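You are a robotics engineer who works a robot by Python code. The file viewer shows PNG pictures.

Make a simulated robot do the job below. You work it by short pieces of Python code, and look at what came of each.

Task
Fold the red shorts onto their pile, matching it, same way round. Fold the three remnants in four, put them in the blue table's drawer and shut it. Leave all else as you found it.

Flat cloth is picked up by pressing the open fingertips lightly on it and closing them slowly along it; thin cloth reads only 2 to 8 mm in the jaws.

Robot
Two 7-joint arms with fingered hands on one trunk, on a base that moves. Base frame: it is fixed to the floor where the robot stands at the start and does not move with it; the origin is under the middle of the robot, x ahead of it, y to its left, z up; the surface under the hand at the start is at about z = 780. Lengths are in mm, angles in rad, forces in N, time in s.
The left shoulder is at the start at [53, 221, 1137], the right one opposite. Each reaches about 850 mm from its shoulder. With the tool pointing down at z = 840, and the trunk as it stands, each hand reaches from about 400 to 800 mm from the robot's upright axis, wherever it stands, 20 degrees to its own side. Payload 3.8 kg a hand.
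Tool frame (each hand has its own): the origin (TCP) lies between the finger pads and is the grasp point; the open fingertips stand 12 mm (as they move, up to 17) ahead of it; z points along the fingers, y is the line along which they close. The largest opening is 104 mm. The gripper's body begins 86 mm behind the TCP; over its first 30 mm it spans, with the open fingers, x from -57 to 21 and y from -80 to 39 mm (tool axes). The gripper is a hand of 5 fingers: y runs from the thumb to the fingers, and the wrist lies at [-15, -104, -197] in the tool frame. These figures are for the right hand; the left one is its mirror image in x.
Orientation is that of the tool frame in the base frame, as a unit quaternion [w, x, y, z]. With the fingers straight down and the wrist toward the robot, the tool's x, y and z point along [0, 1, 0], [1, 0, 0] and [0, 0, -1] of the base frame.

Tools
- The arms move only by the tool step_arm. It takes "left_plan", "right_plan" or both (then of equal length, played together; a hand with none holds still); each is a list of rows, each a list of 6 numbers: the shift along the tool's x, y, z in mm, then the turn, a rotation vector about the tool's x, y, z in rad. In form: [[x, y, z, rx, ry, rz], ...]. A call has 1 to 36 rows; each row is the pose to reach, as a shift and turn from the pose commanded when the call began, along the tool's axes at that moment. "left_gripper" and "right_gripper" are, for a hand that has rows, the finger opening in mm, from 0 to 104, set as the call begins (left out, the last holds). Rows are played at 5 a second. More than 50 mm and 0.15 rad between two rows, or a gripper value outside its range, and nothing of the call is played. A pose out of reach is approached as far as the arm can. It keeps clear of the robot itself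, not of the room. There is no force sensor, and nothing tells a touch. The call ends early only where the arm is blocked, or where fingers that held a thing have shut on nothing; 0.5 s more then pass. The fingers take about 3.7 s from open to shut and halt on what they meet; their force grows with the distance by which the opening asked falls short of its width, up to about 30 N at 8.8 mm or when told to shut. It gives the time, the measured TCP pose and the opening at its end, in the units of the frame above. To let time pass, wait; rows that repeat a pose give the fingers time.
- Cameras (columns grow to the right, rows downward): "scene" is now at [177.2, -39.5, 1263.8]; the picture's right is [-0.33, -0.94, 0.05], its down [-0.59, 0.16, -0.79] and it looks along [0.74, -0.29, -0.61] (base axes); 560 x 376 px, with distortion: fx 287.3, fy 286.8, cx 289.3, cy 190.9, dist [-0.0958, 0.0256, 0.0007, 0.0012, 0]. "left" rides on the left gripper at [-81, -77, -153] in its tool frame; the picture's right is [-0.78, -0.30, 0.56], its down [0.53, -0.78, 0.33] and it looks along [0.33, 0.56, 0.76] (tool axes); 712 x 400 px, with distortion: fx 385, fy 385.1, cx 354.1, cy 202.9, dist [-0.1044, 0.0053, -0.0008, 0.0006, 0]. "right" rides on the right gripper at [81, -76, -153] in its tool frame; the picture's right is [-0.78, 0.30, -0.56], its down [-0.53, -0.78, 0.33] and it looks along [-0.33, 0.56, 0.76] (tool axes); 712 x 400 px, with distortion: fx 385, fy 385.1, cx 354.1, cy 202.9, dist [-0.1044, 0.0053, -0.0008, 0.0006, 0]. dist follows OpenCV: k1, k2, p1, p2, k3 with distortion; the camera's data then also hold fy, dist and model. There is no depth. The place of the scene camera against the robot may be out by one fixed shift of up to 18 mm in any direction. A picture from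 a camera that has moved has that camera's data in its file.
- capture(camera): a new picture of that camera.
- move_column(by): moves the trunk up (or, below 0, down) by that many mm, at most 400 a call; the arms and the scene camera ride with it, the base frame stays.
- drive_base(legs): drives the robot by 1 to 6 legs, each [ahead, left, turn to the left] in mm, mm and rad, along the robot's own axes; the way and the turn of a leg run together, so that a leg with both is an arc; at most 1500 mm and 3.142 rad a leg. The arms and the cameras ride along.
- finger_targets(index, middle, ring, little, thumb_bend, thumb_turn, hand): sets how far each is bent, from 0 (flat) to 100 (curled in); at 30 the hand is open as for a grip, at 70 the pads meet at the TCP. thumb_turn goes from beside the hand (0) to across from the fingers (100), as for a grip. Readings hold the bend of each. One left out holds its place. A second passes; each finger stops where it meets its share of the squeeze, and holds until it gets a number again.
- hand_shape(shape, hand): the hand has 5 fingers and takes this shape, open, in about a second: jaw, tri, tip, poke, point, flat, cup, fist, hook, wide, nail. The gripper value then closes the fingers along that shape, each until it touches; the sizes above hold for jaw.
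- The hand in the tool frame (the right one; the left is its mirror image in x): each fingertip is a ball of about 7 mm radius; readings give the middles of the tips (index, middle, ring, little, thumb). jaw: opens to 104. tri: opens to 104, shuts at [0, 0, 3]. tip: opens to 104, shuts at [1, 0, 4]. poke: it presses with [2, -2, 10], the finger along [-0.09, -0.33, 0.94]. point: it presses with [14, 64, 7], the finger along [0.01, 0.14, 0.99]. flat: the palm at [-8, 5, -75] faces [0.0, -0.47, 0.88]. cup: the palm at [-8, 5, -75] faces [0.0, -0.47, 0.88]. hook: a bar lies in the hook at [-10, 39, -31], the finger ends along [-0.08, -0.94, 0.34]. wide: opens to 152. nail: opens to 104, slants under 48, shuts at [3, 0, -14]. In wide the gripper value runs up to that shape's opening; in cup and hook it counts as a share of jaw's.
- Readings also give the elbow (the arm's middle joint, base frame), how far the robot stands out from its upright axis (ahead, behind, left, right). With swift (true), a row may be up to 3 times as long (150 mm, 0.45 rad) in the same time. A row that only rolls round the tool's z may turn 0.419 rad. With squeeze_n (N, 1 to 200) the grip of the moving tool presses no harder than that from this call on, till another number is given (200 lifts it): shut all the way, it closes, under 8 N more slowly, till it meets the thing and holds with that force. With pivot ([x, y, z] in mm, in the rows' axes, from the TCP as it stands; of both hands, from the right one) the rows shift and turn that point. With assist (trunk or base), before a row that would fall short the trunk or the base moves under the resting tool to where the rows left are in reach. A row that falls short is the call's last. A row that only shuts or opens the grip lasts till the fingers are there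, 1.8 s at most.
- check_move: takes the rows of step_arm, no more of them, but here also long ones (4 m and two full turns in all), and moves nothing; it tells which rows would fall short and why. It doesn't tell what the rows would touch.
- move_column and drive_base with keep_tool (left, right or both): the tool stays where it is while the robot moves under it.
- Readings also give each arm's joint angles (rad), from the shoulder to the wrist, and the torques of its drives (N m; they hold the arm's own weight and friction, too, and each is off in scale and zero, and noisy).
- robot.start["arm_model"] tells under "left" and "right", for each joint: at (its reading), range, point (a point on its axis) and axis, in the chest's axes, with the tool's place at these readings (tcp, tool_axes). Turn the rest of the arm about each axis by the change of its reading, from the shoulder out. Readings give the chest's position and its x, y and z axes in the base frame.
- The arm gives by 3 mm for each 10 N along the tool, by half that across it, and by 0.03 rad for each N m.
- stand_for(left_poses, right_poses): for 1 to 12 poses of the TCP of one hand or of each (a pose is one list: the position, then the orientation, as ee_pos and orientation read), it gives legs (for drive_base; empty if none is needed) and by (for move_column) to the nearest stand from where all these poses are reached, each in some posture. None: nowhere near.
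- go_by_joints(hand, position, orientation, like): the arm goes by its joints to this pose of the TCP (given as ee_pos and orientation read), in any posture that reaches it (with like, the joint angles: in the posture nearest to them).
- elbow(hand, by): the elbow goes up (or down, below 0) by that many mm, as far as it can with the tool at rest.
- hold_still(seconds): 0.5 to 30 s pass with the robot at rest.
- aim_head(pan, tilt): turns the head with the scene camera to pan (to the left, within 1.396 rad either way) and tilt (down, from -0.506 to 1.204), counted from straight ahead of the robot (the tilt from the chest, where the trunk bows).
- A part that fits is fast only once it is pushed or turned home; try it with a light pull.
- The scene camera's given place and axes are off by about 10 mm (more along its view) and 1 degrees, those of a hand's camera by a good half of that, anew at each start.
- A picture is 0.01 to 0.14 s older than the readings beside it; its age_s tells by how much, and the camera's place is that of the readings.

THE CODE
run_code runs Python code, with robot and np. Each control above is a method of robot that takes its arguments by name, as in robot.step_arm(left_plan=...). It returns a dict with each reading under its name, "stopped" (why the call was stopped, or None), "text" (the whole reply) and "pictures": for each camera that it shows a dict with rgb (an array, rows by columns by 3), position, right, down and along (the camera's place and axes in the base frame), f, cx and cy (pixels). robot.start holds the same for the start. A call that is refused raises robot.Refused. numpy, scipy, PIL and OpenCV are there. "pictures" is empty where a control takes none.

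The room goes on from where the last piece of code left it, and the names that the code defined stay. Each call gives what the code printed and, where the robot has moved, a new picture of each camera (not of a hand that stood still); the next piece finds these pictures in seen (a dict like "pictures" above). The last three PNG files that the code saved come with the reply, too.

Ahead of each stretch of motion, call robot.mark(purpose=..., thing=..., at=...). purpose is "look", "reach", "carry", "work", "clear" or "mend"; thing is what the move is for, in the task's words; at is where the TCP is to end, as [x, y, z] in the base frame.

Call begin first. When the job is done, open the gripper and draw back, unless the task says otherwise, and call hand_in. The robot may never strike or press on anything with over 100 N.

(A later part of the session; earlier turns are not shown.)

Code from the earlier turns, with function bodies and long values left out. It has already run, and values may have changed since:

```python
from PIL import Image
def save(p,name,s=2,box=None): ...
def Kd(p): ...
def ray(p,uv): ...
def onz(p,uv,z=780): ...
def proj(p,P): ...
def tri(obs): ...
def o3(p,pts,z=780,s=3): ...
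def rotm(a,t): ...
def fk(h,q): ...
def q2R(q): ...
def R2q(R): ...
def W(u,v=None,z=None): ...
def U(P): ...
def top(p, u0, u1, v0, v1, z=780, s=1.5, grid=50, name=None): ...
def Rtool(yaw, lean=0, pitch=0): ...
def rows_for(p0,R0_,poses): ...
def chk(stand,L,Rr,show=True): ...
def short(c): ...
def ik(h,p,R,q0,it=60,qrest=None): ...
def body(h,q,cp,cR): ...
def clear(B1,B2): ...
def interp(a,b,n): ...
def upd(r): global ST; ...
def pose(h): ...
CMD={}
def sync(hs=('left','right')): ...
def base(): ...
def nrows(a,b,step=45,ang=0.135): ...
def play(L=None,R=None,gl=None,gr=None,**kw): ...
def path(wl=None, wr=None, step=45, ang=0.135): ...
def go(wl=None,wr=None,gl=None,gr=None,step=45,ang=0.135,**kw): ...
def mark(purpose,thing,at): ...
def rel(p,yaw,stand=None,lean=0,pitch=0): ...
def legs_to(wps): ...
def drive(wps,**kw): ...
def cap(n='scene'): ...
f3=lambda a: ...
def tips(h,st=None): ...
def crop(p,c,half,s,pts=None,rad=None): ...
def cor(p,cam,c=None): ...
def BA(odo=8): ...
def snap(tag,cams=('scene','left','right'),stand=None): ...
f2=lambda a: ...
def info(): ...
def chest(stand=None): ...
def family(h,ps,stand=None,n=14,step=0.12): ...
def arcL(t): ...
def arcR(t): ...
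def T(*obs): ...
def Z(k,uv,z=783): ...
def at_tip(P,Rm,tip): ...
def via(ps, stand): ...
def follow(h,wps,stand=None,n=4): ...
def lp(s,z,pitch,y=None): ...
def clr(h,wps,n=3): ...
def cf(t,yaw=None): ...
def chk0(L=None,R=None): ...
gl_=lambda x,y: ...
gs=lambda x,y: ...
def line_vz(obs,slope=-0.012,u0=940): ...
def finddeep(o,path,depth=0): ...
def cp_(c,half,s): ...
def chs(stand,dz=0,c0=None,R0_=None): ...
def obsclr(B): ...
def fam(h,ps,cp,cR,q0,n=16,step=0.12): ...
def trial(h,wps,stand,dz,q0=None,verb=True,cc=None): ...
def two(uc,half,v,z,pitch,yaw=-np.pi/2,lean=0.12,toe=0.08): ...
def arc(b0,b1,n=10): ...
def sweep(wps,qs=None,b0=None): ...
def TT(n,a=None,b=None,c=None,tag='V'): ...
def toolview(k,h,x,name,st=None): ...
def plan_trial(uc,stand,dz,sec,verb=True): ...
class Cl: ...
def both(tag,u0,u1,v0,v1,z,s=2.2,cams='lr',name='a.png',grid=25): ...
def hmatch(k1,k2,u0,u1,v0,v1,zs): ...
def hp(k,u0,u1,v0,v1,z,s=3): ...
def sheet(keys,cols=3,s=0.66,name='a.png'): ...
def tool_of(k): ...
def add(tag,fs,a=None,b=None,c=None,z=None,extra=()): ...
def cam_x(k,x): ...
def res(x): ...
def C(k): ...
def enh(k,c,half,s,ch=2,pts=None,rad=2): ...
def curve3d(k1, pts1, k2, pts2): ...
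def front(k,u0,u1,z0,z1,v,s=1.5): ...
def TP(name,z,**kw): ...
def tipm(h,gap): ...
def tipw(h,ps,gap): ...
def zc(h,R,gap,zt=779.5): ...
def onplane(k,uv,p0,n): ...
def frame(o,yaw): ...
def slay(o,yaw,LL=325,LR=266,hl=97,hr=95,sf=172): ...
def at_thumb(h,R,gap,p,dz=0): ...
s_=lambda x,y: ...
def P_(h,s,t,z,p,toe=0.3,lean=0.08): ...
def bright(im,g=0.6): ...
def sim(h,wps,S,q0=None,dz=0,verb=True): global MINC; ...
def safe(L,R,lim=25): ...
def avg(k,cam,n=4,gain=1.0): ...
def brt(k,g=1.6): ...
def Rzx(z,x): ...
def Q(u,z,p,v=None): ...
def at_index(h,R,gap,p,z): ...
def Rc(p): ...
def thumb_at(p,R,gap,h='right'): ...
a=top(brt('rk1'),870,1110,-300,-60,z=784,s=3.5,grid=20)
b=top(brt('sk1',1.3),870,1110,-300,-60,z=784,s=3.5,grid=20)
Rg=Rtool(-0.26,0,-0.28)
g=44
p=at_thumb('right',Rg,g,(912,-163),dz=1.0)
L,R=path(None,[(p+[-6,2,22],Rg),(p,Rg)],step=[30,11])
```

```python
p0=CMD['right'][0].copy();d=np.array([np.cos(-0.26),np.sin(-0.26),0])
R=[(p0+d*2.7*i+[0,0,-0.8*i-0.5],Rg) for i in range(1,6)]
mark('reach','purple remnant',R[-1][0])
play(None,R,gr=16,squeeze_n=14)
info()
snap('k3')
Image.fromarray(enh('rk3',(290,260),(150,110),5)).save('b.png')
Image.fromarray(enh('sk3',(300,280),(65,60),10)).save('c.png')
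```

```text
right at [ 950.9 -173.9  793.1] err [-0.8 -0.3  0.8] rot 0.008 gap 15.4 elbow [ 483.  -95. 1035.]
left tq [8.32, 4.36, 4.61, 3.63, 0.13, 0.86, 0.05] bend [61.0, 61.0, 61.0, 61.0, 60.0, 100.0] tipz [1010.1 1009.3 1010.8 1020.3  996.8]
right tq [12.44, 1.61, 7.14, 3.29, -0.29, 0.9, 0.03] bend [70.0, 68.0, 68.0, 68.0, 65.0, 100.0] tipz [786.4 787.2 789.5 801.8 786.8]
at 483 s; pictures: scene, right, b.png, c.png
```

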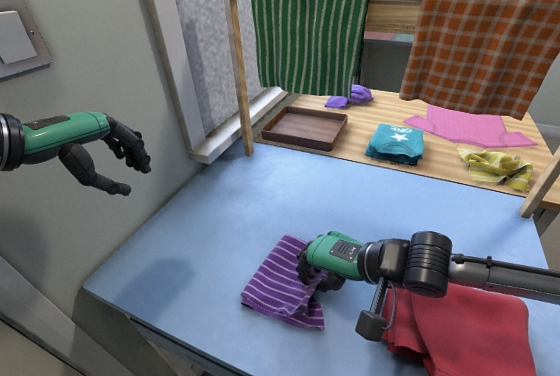

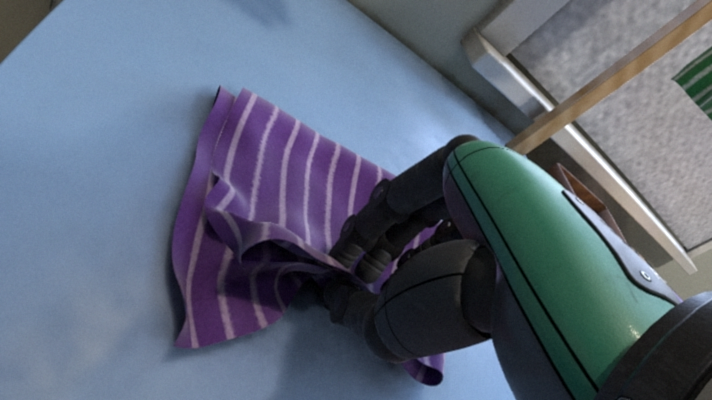

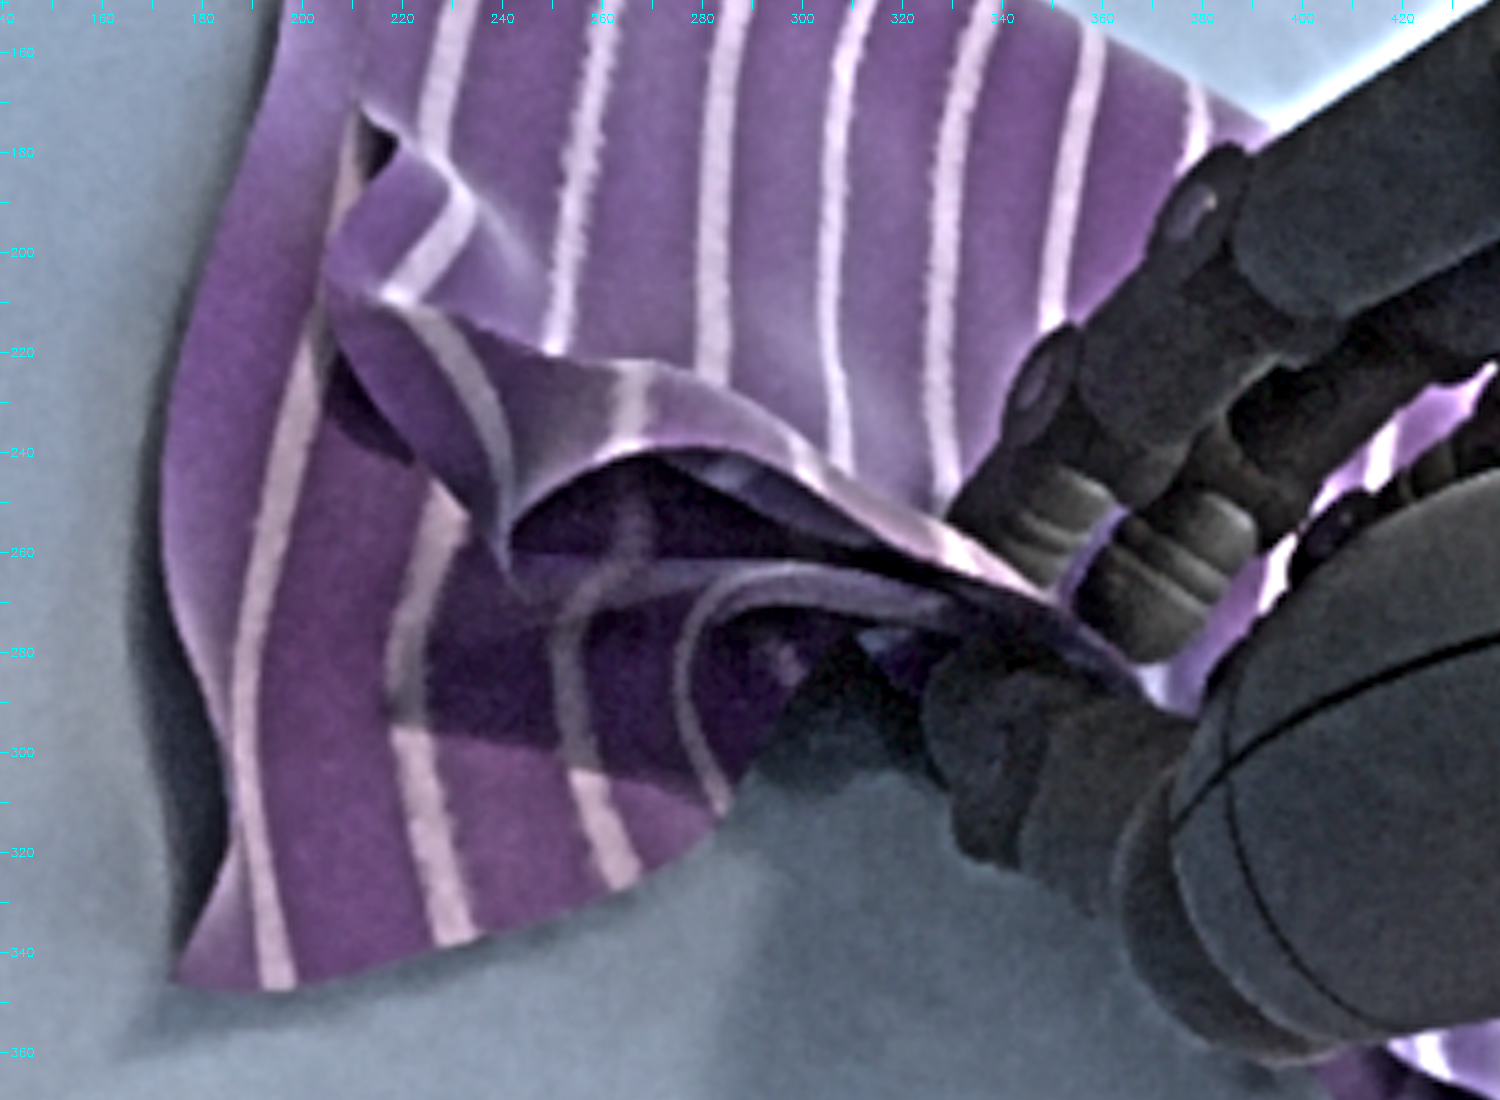

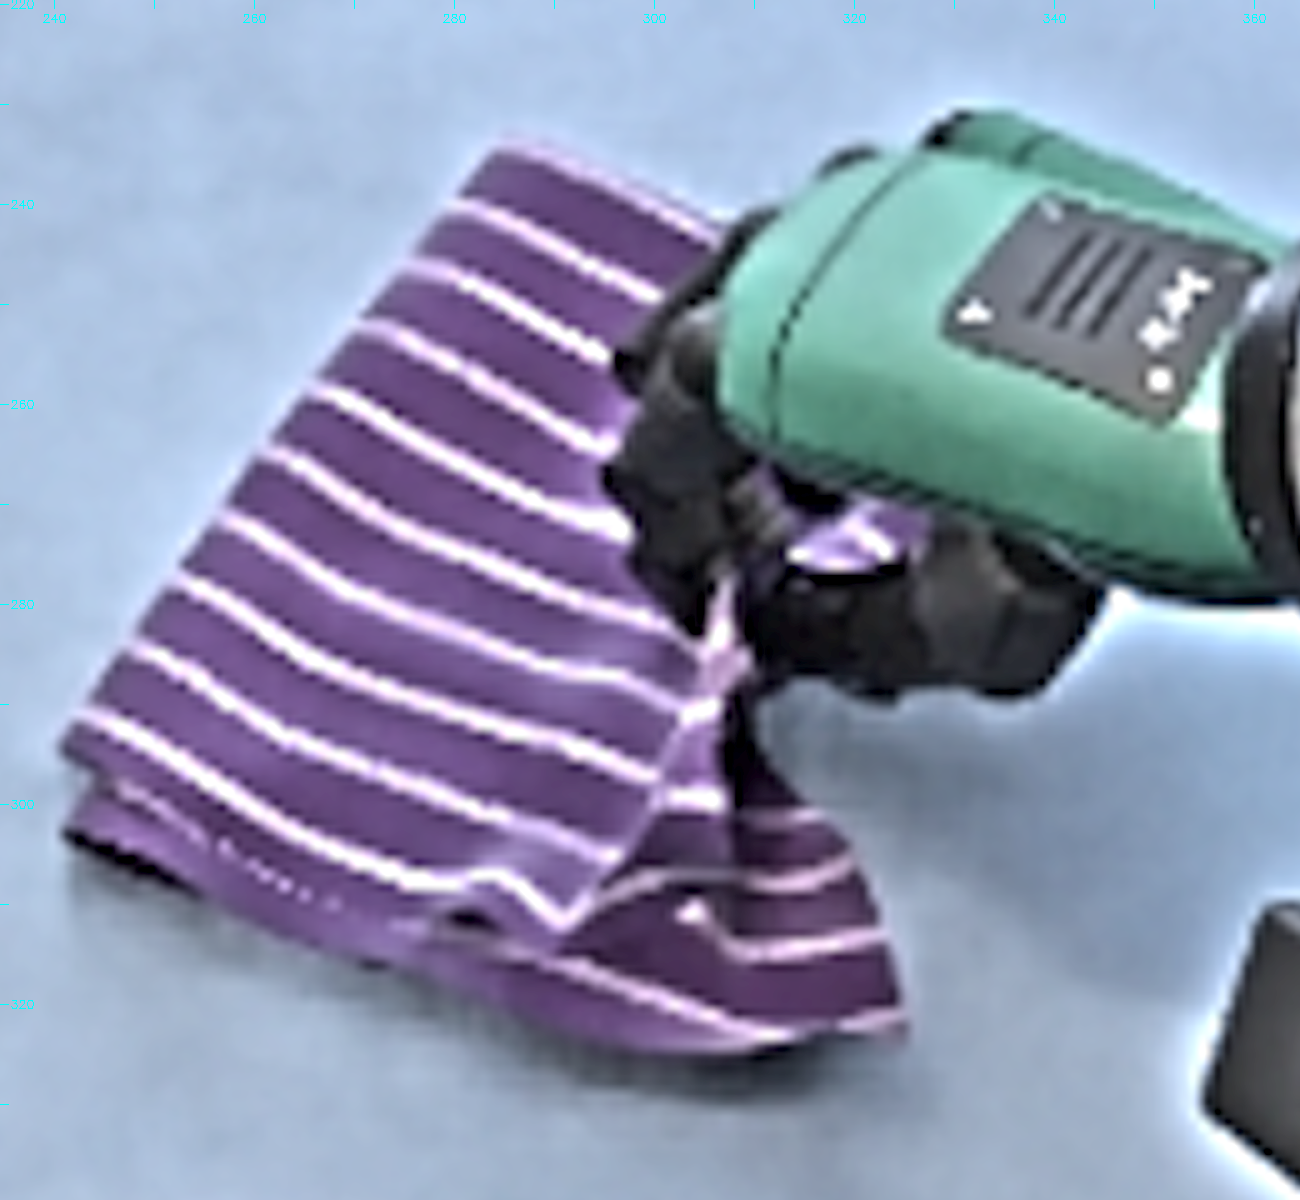

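```python
p0=CMD['right'][0].copy()
R=[(p0+d*2*i+[0,0,-0.4*i],Rg) for i in (1,2,2,2)]
mark('work','purple remnant',(1000,-183,850))
play(None,R,gr=0,squeeze_n=14)
info()
L,R=path(None,[((962,-176,806),Rg),((995,-182,850),Rtool(-0.22,0,-0.2))],step=[9,18])
play(None,R)
info()
snap('k4')
Image.fromarray(enh('rk4',(290,260),(150,110),5)).save('b.png')
Image.fromarray(enh('sk4',(290,270),(65,60),10)).save('c.png')
save(C('lk4'),'l.png',4,(480,80,712,380))
```

```text
right at [ 954.9 -174.6  792.1] err [-0.6 -0.   0.6] rot 0.008 gap 4.2 elbow [ 487.  -97. 1033.]
left tq [8.39, 4.15, 4.59, 3.52, 0.16, 0.86, 0.01] bend [61.0, 61.0, 61.0, 61.0, 60.0, 100.0] tipz [1010.1 1009.3 1010.8 1020.3  996.8]
right tq [12.25, 1.08, 7.09, 3.35, -0.23, 0.88, 0.03] bend [69.0, 70.0, 71.0, 71.0, 69.0, 100.0] tipz [783.  784.3 787.1 798.6 782.7]
right at [ 995.1 -182.1  850.1] err [ 0.1 -0.1  0.1] rot 0.008 gap 0.6 elbow [ 531. -124. 1071.]
left tq [8.83, 4.63, 4.55, 3.59, 0.17, 0.88, 0.04] bend [61.0, 61.0, 61.0, 61.0, 60.0, 100.0] tipz [1010.  1009.2 1010.7 1020.2  996.7]
right tq [14.43, 0.55, 7.81, 2.02, -0.31, 0.78, 0.06] bend [69.0, 71.0, 71.0, 71.0, 70.0, 100.0] tipz [840.1 840.8 843.7 855.3 840.9]
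at 487 s; pictures: scene, right, b.png, c.png, l.png
```

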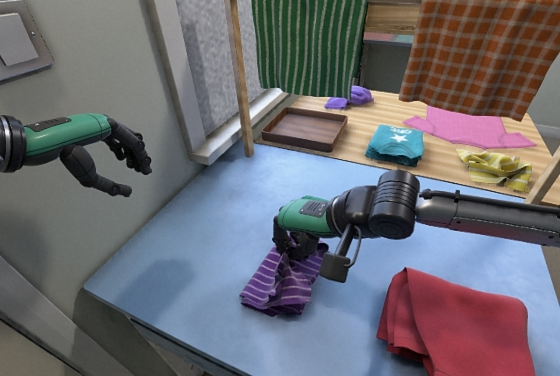

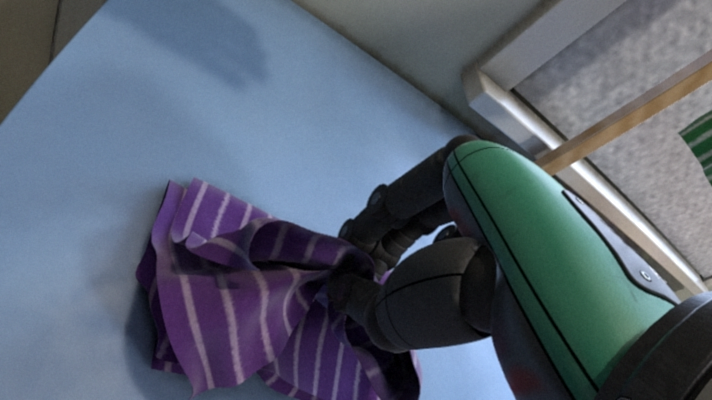

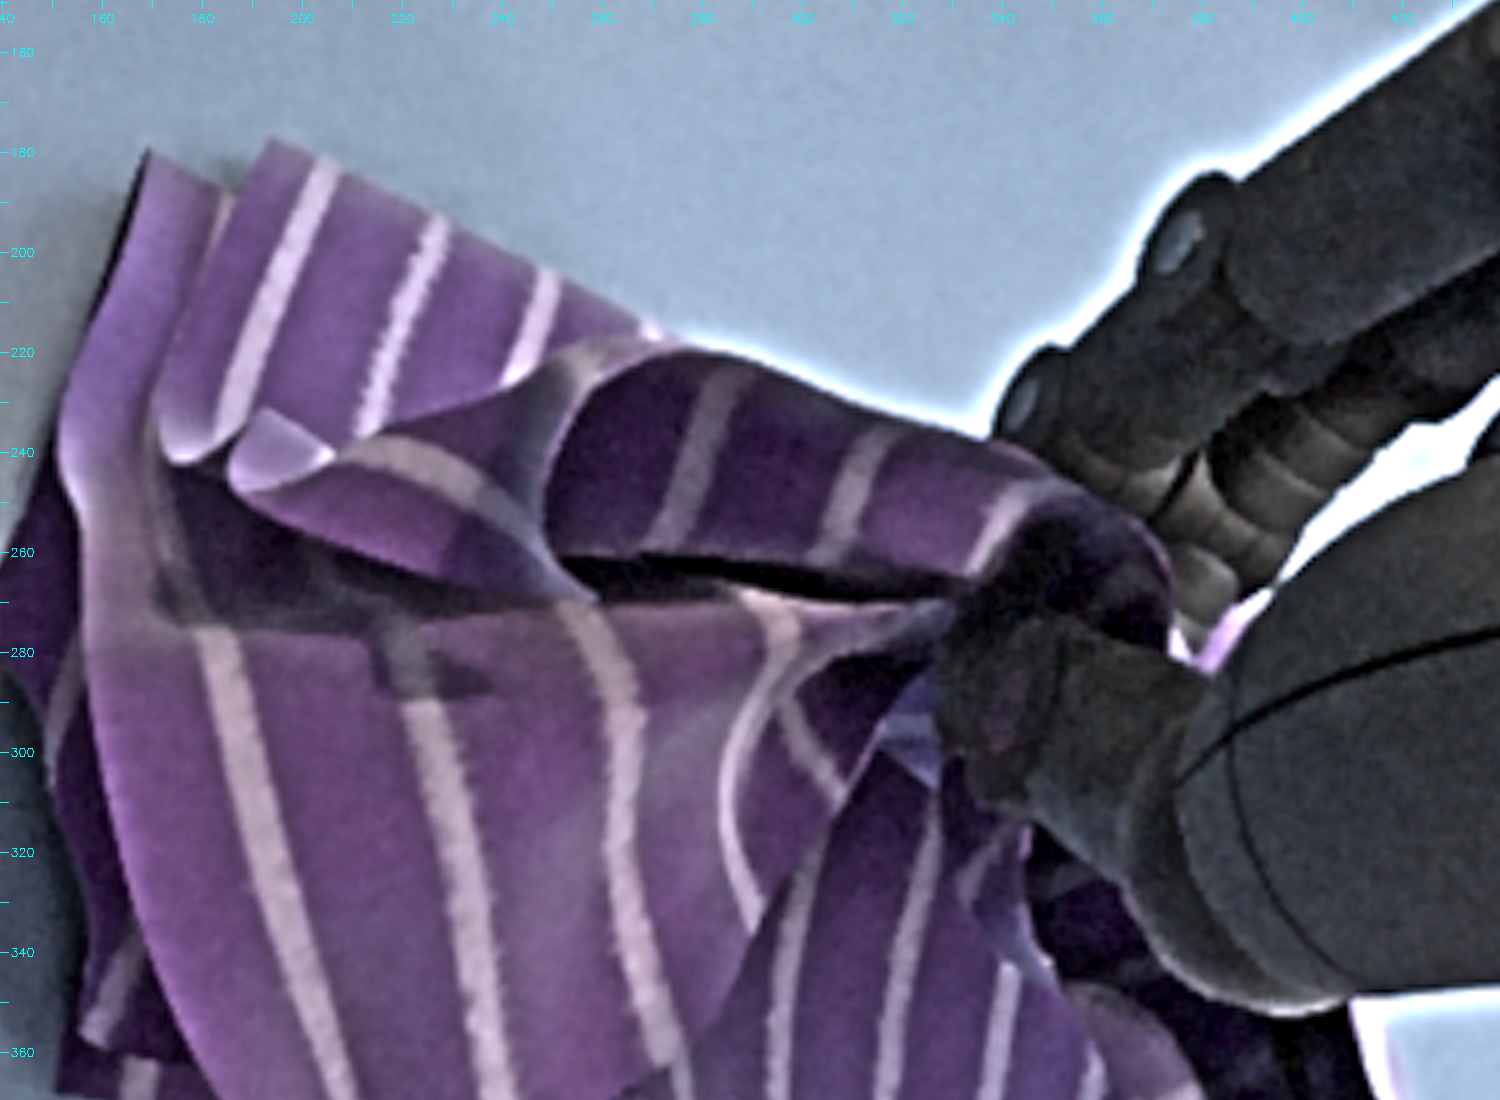

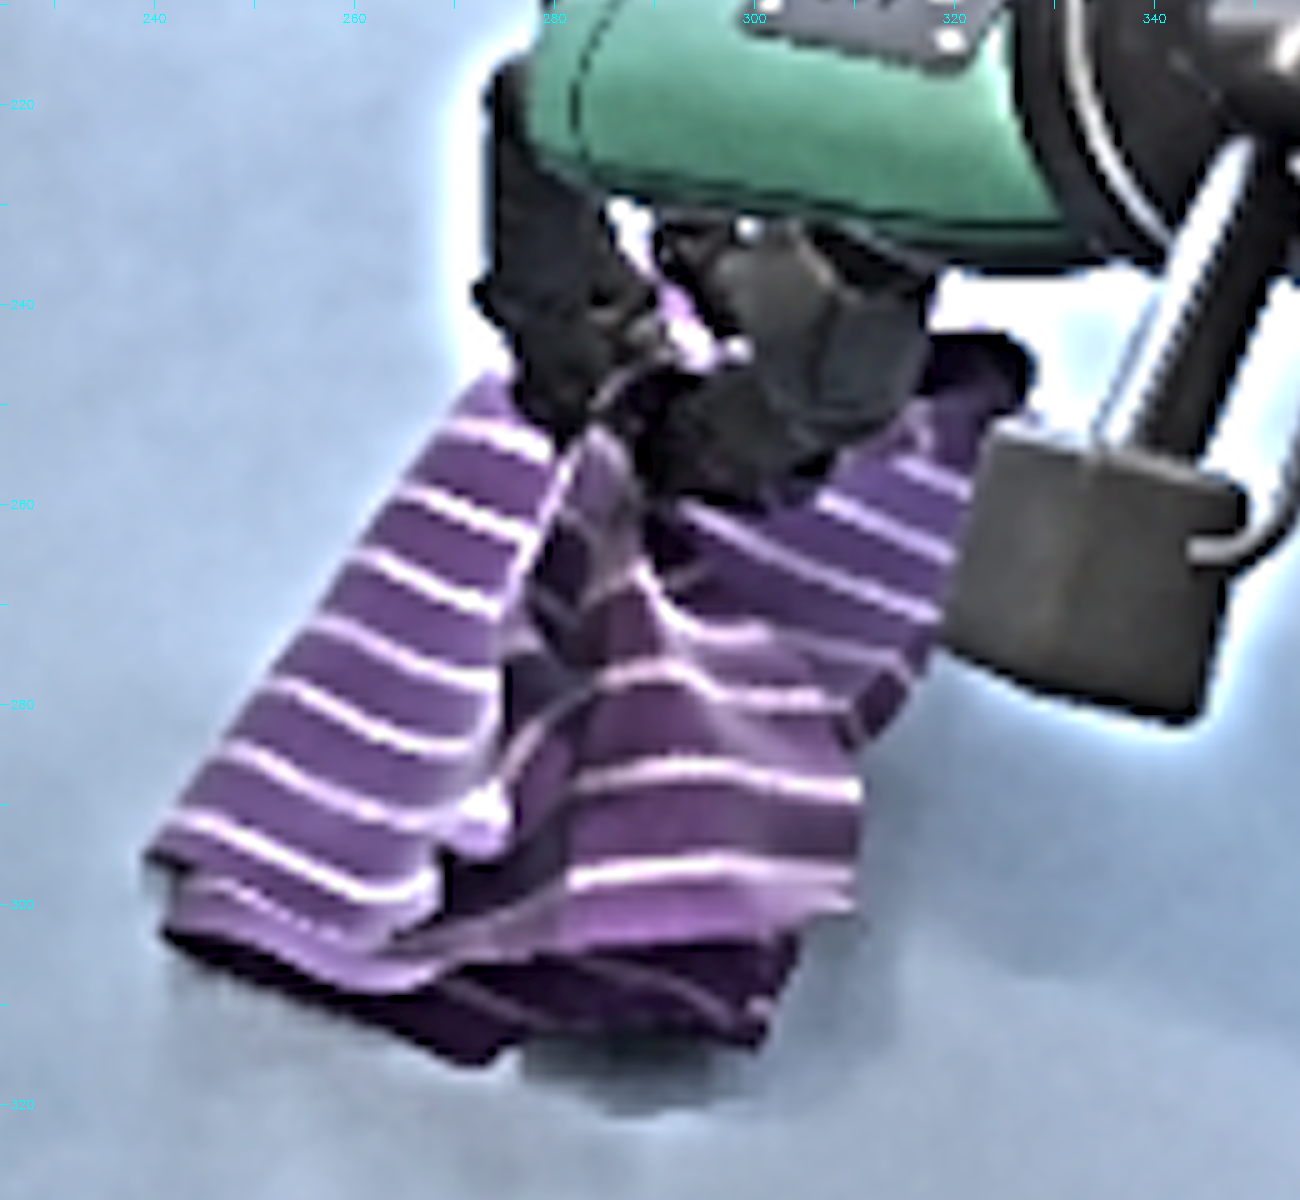

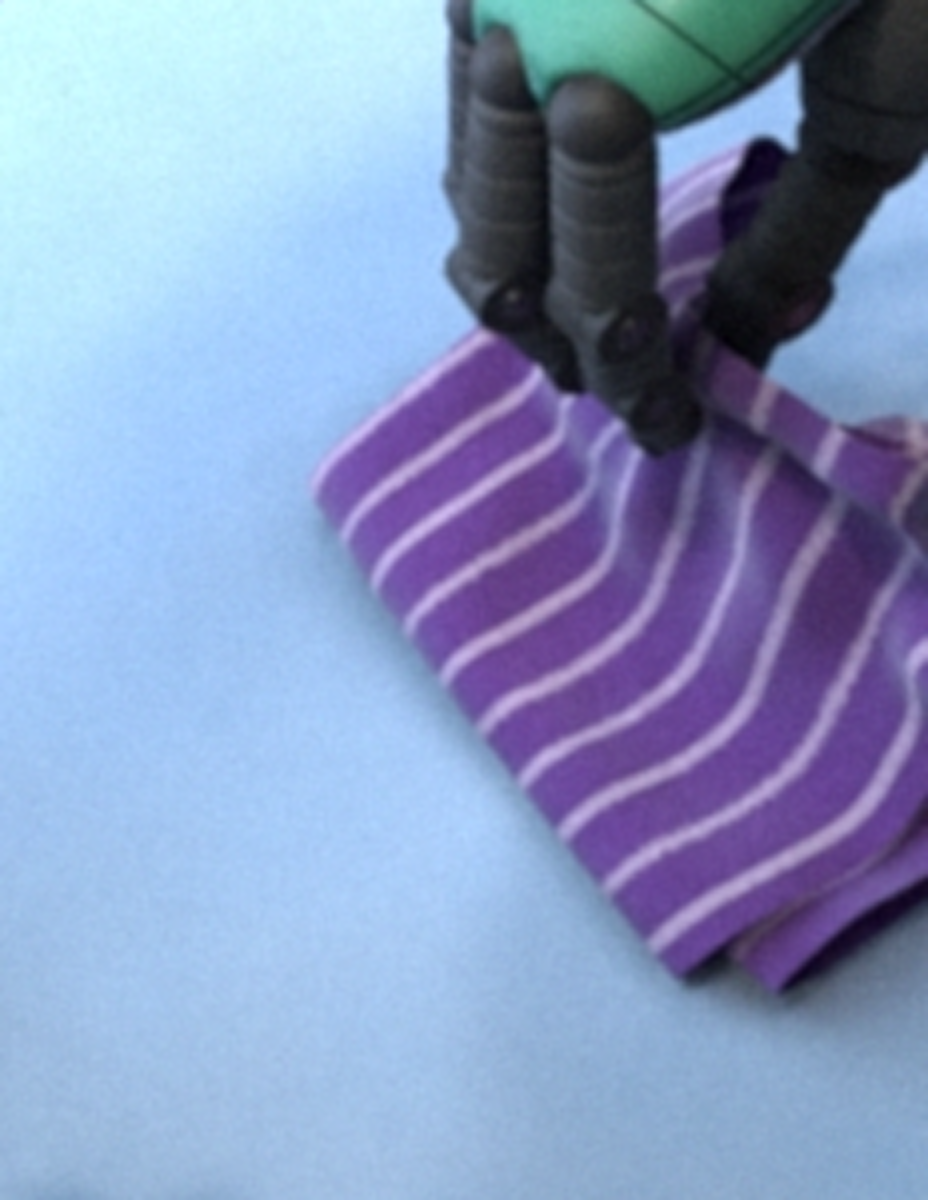

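```python
L,R=path(None,[((1045,-189,888),Rtool(-0.18,0,-0.2)),((1098,-195,888),Rtool(-0.14,0,-0.2))],step=16)
mark('work','purple remnant',(1098,-195,888))
play(None,R)
snap('k5')
a=top(brt('rk5'),870,1130,-300,-60,z=783,s=3.2,grid=20)
b=top(brt('sk5',1.3),870,1130,-300,-60,z=783,s=3.2,grid=20)
Image.fromarray(np.hstack([a,b])).save('a.png')
Image.fromarray(enh('sk5',(270,260),(70,70),9)).save('c.png')
save(C('lk5'),'l.png',3,(380,80,712,400))
```

```text
right at [1097.9 -195.2  887.9] err [-0.1 -0.2 -0.1] rot 0.004 gap 0.6 elbow [ 631. -137. 1086.]
at 490 s; pictures: scene, right, a.png, c.png, l.png
```

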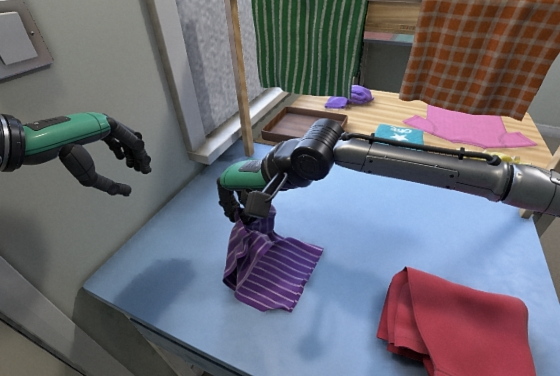

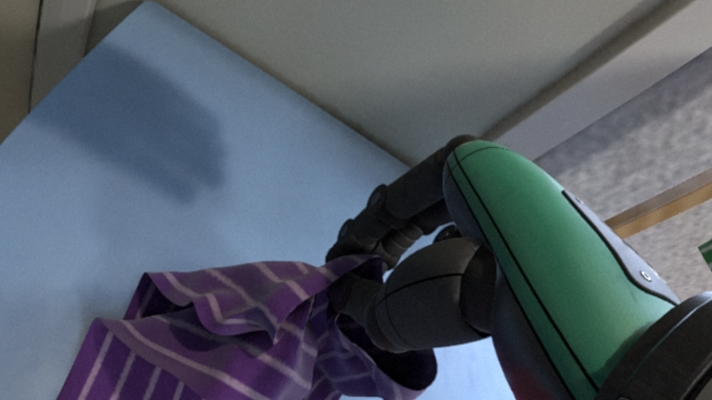

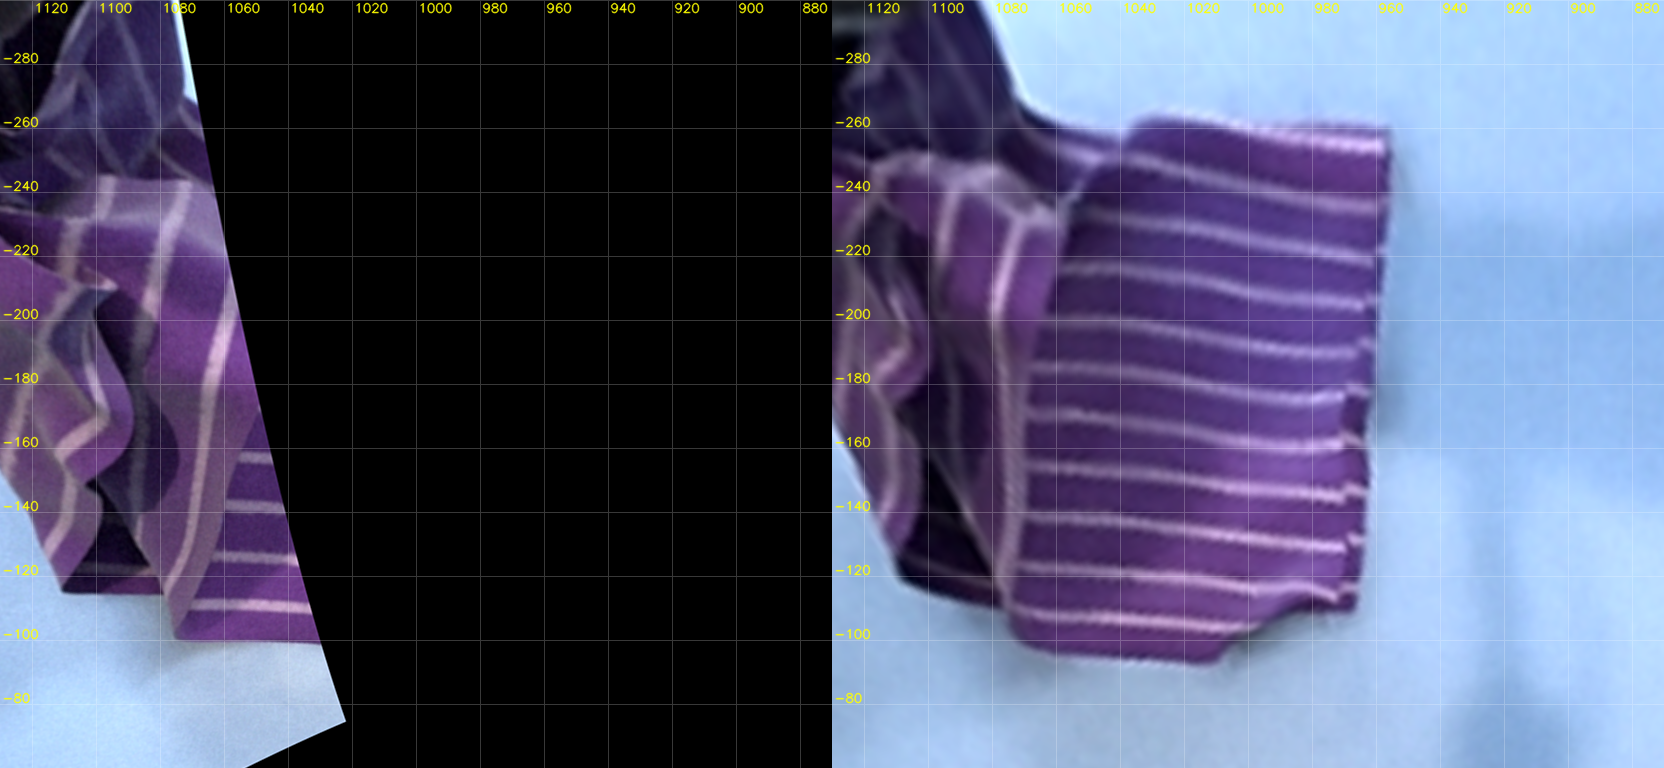

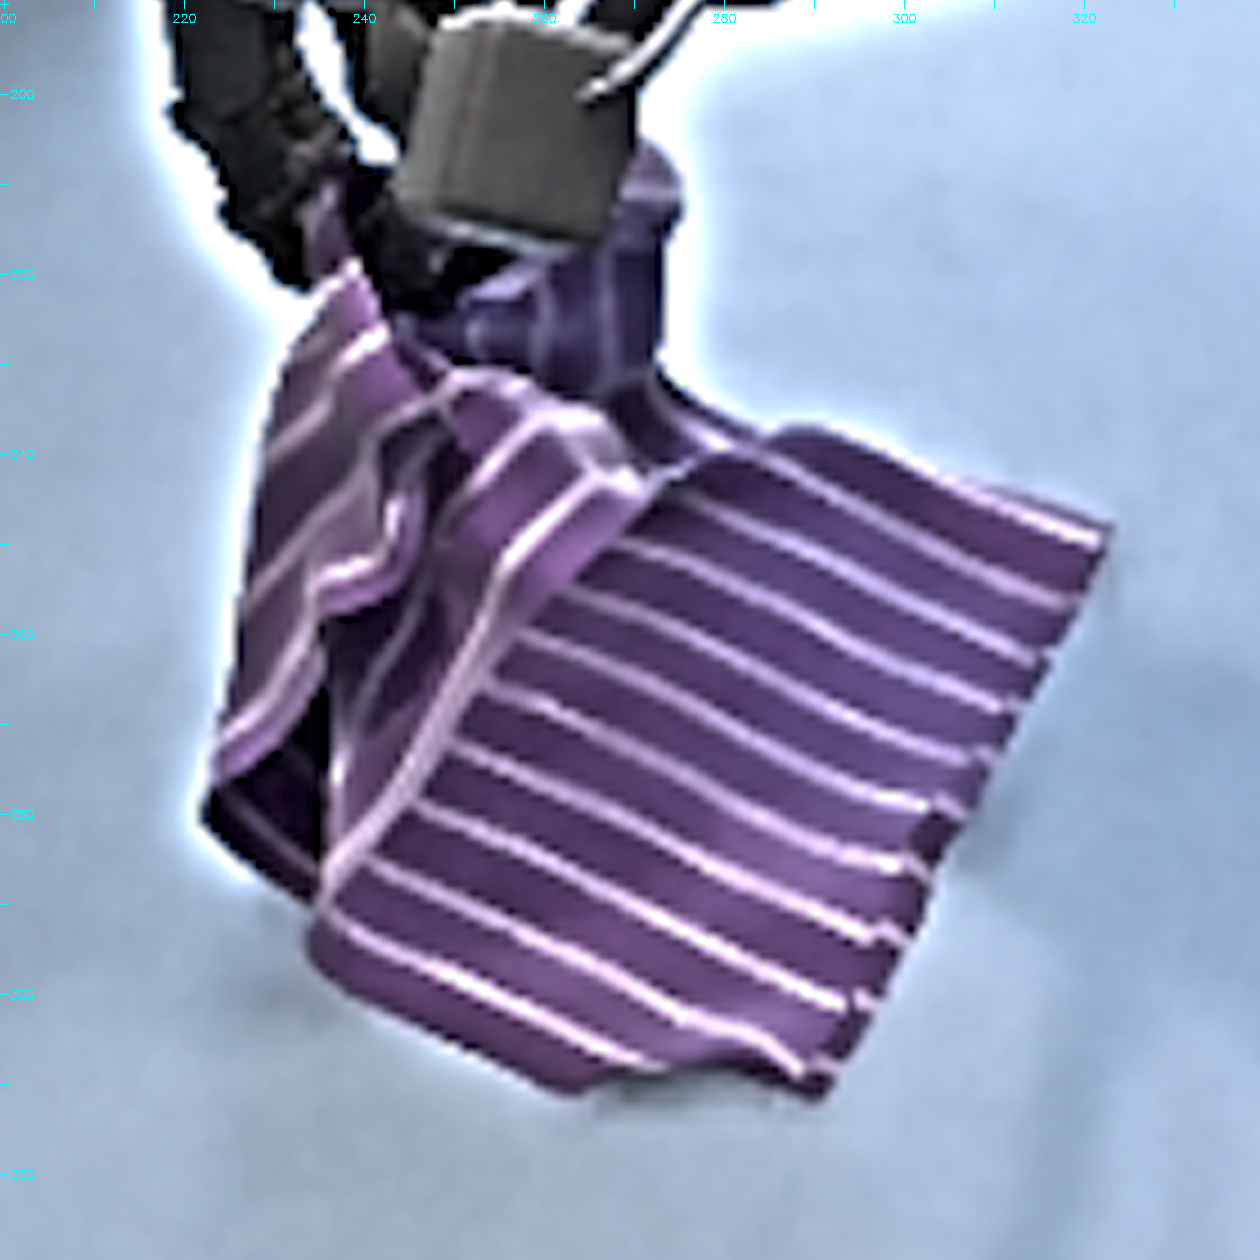

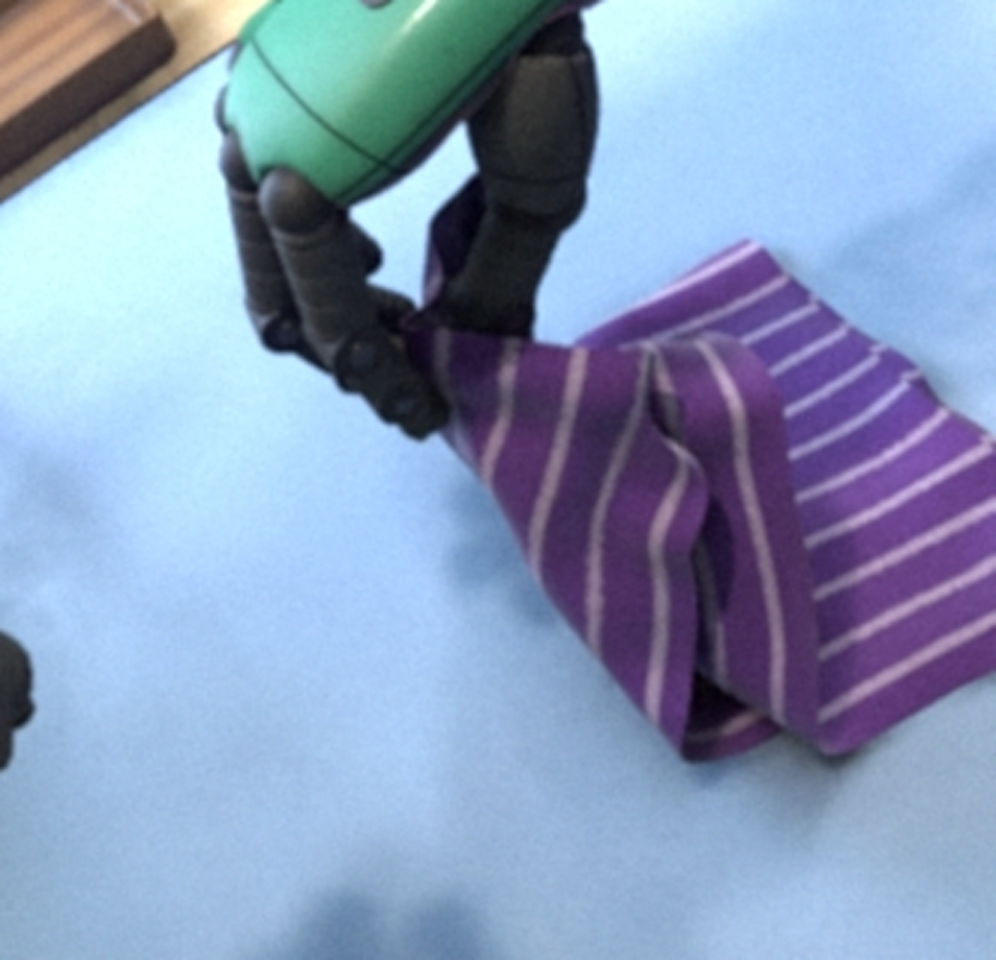

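```python
wp=[((1060,-191,885),Rtool(-0.12,0,-0.22)),((1020,-188,865),Rtool(-0.1,0,-0.27)),((993,-186,836),Rtool(-0.09,0,-0.32)),((984,-185,815),Rtool(-0.08,0,-0.35))]
L,R=path(None,wp,step=16)
mark('work','purple remnant',(980,-185,797))
play(None,R)
snap('k6')
a=top(brt('rk6'),890,1130,-300,-60,z=785,s=3.4,grid=20)
b=top(brt('sk6',1.3),890,1130,-300,-60,z=785,s=3.4,grid=20)
Image.fromarray(np.hstack([a,b])).save('a.png')
Image.fromarray(enh('sk6',(280,270),(70,70),9)).save('c.png')
save(C('lk6'),'l.png',3,(380,80,712,400))
```

```text
right at [ 984.1 -185.1  815.8] err [ 0.1 -0.1  0.8] rot 0.007 gap 0.6 elbow [ 509. -111. 1048.]
at 493 s; pictures: scene, right, a.png, c.png, l.png
```

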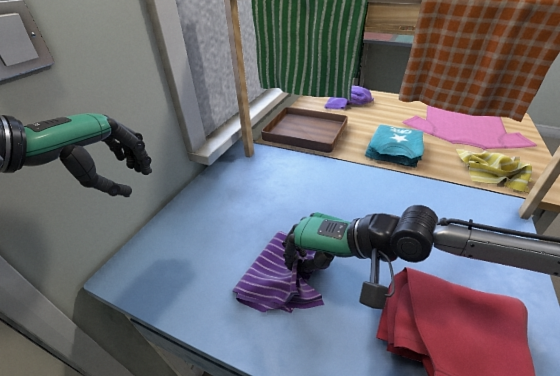

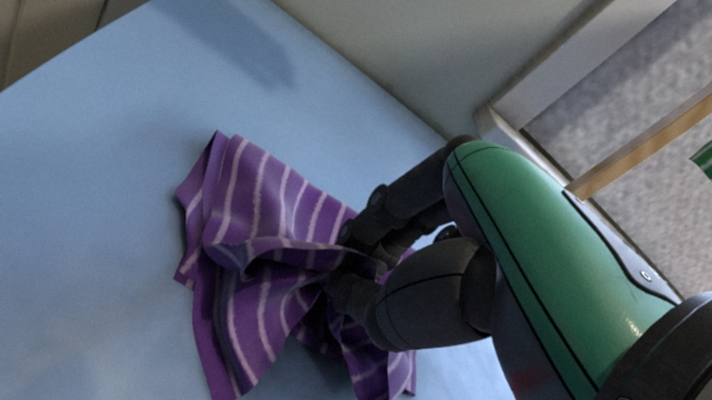

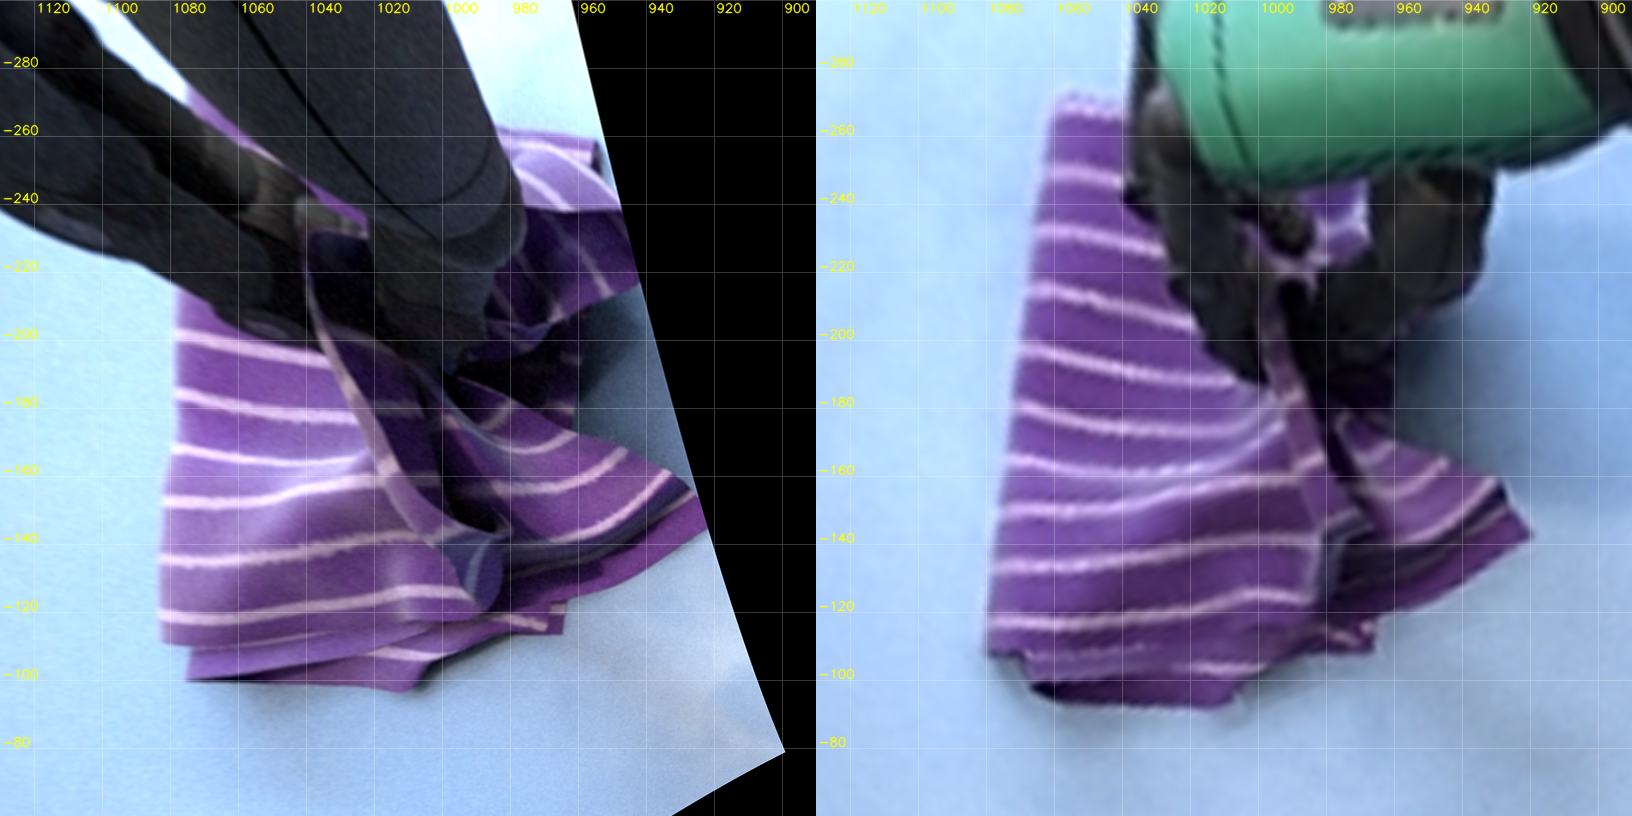

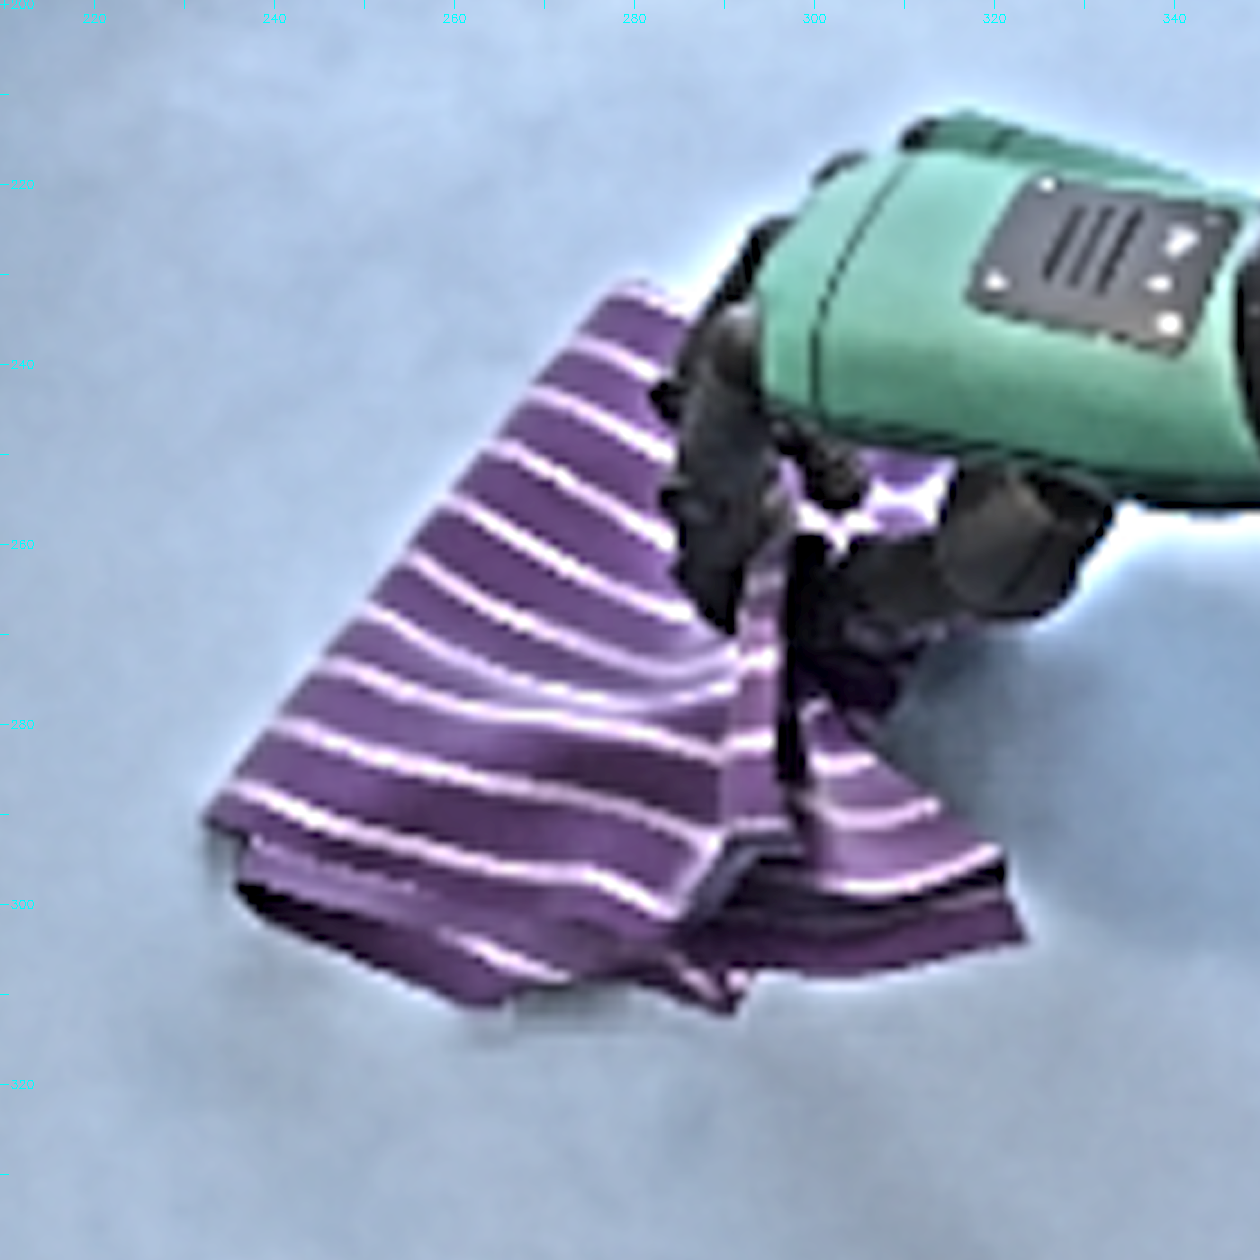

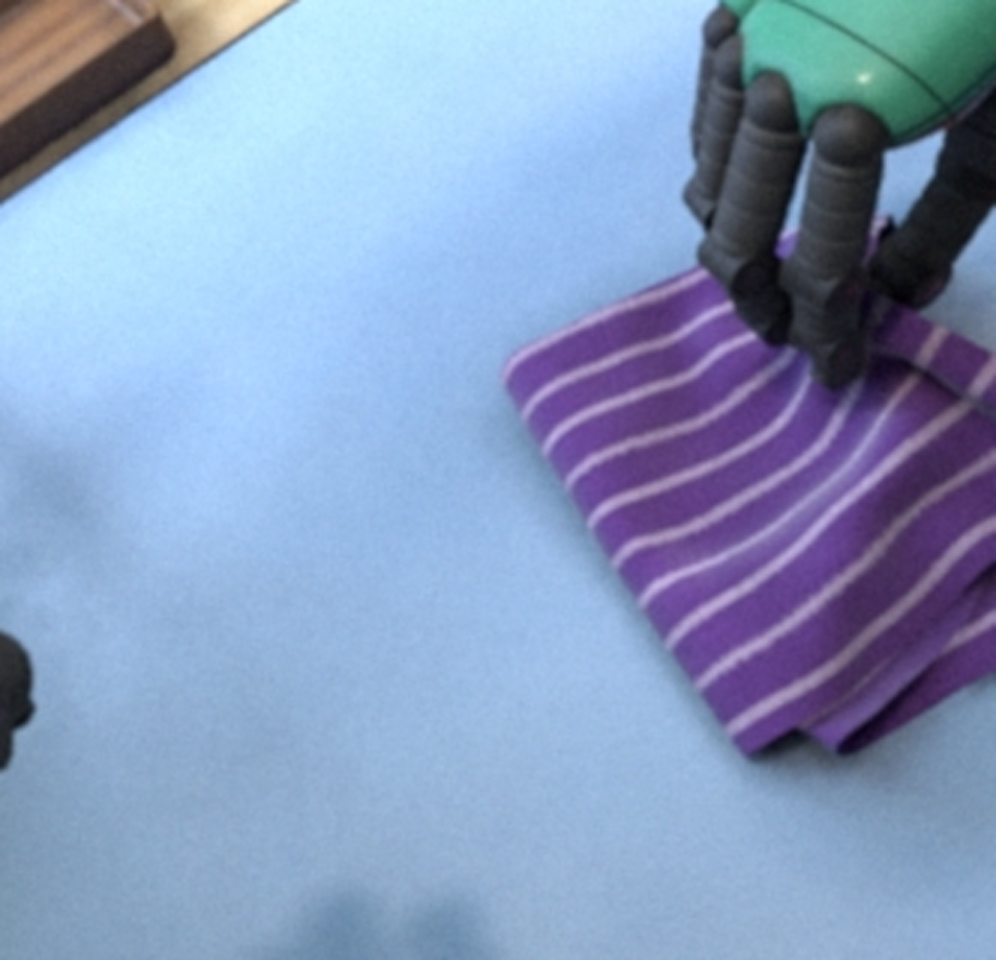

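```python
Ra=Rtool(-0.1,0,-0.3)
wp=[((1020,-188,850),Ra),((1065,-191,868),Ra),((1112,-193,858),Ra),((1078,-189,866),Ra),((1042,-186,854),Ra),((1014,-184,829),Rtool(-0.08,0,-0.33)),((1002,-183,808),Rtool(-0.07,0,-0.35))]
L,R=path(None,wp,step=17)
print(len(R))
mark('work','purple remnant',(998,-183,798))
play(None,R)
snap('k7')
a=top(brt('rk7'),890,1130,-300,-60,z=785,s=3.4,grid=20)
b=top(brt('sk7',1.3),890,1130,-300,-60,z=785,s=3.4,grid=20)
Image.fromarray(np.hstack([a,b])).save('a.png')
Image.fromarray(enh('sk7',(280,270),(70,70),9)).save('c.png')
save(C('lk7'),'l.png',3,(380,80,712,400))
```

```text
20
right at [1001.3 -183.1  808.4] err [-0.7 -0.1  0.4] rot 0.008 gap 0.6 elbow [ 525. -114. 1042.]
at 497 s; pictures: scene, right, a.png, c.png, l.png
```

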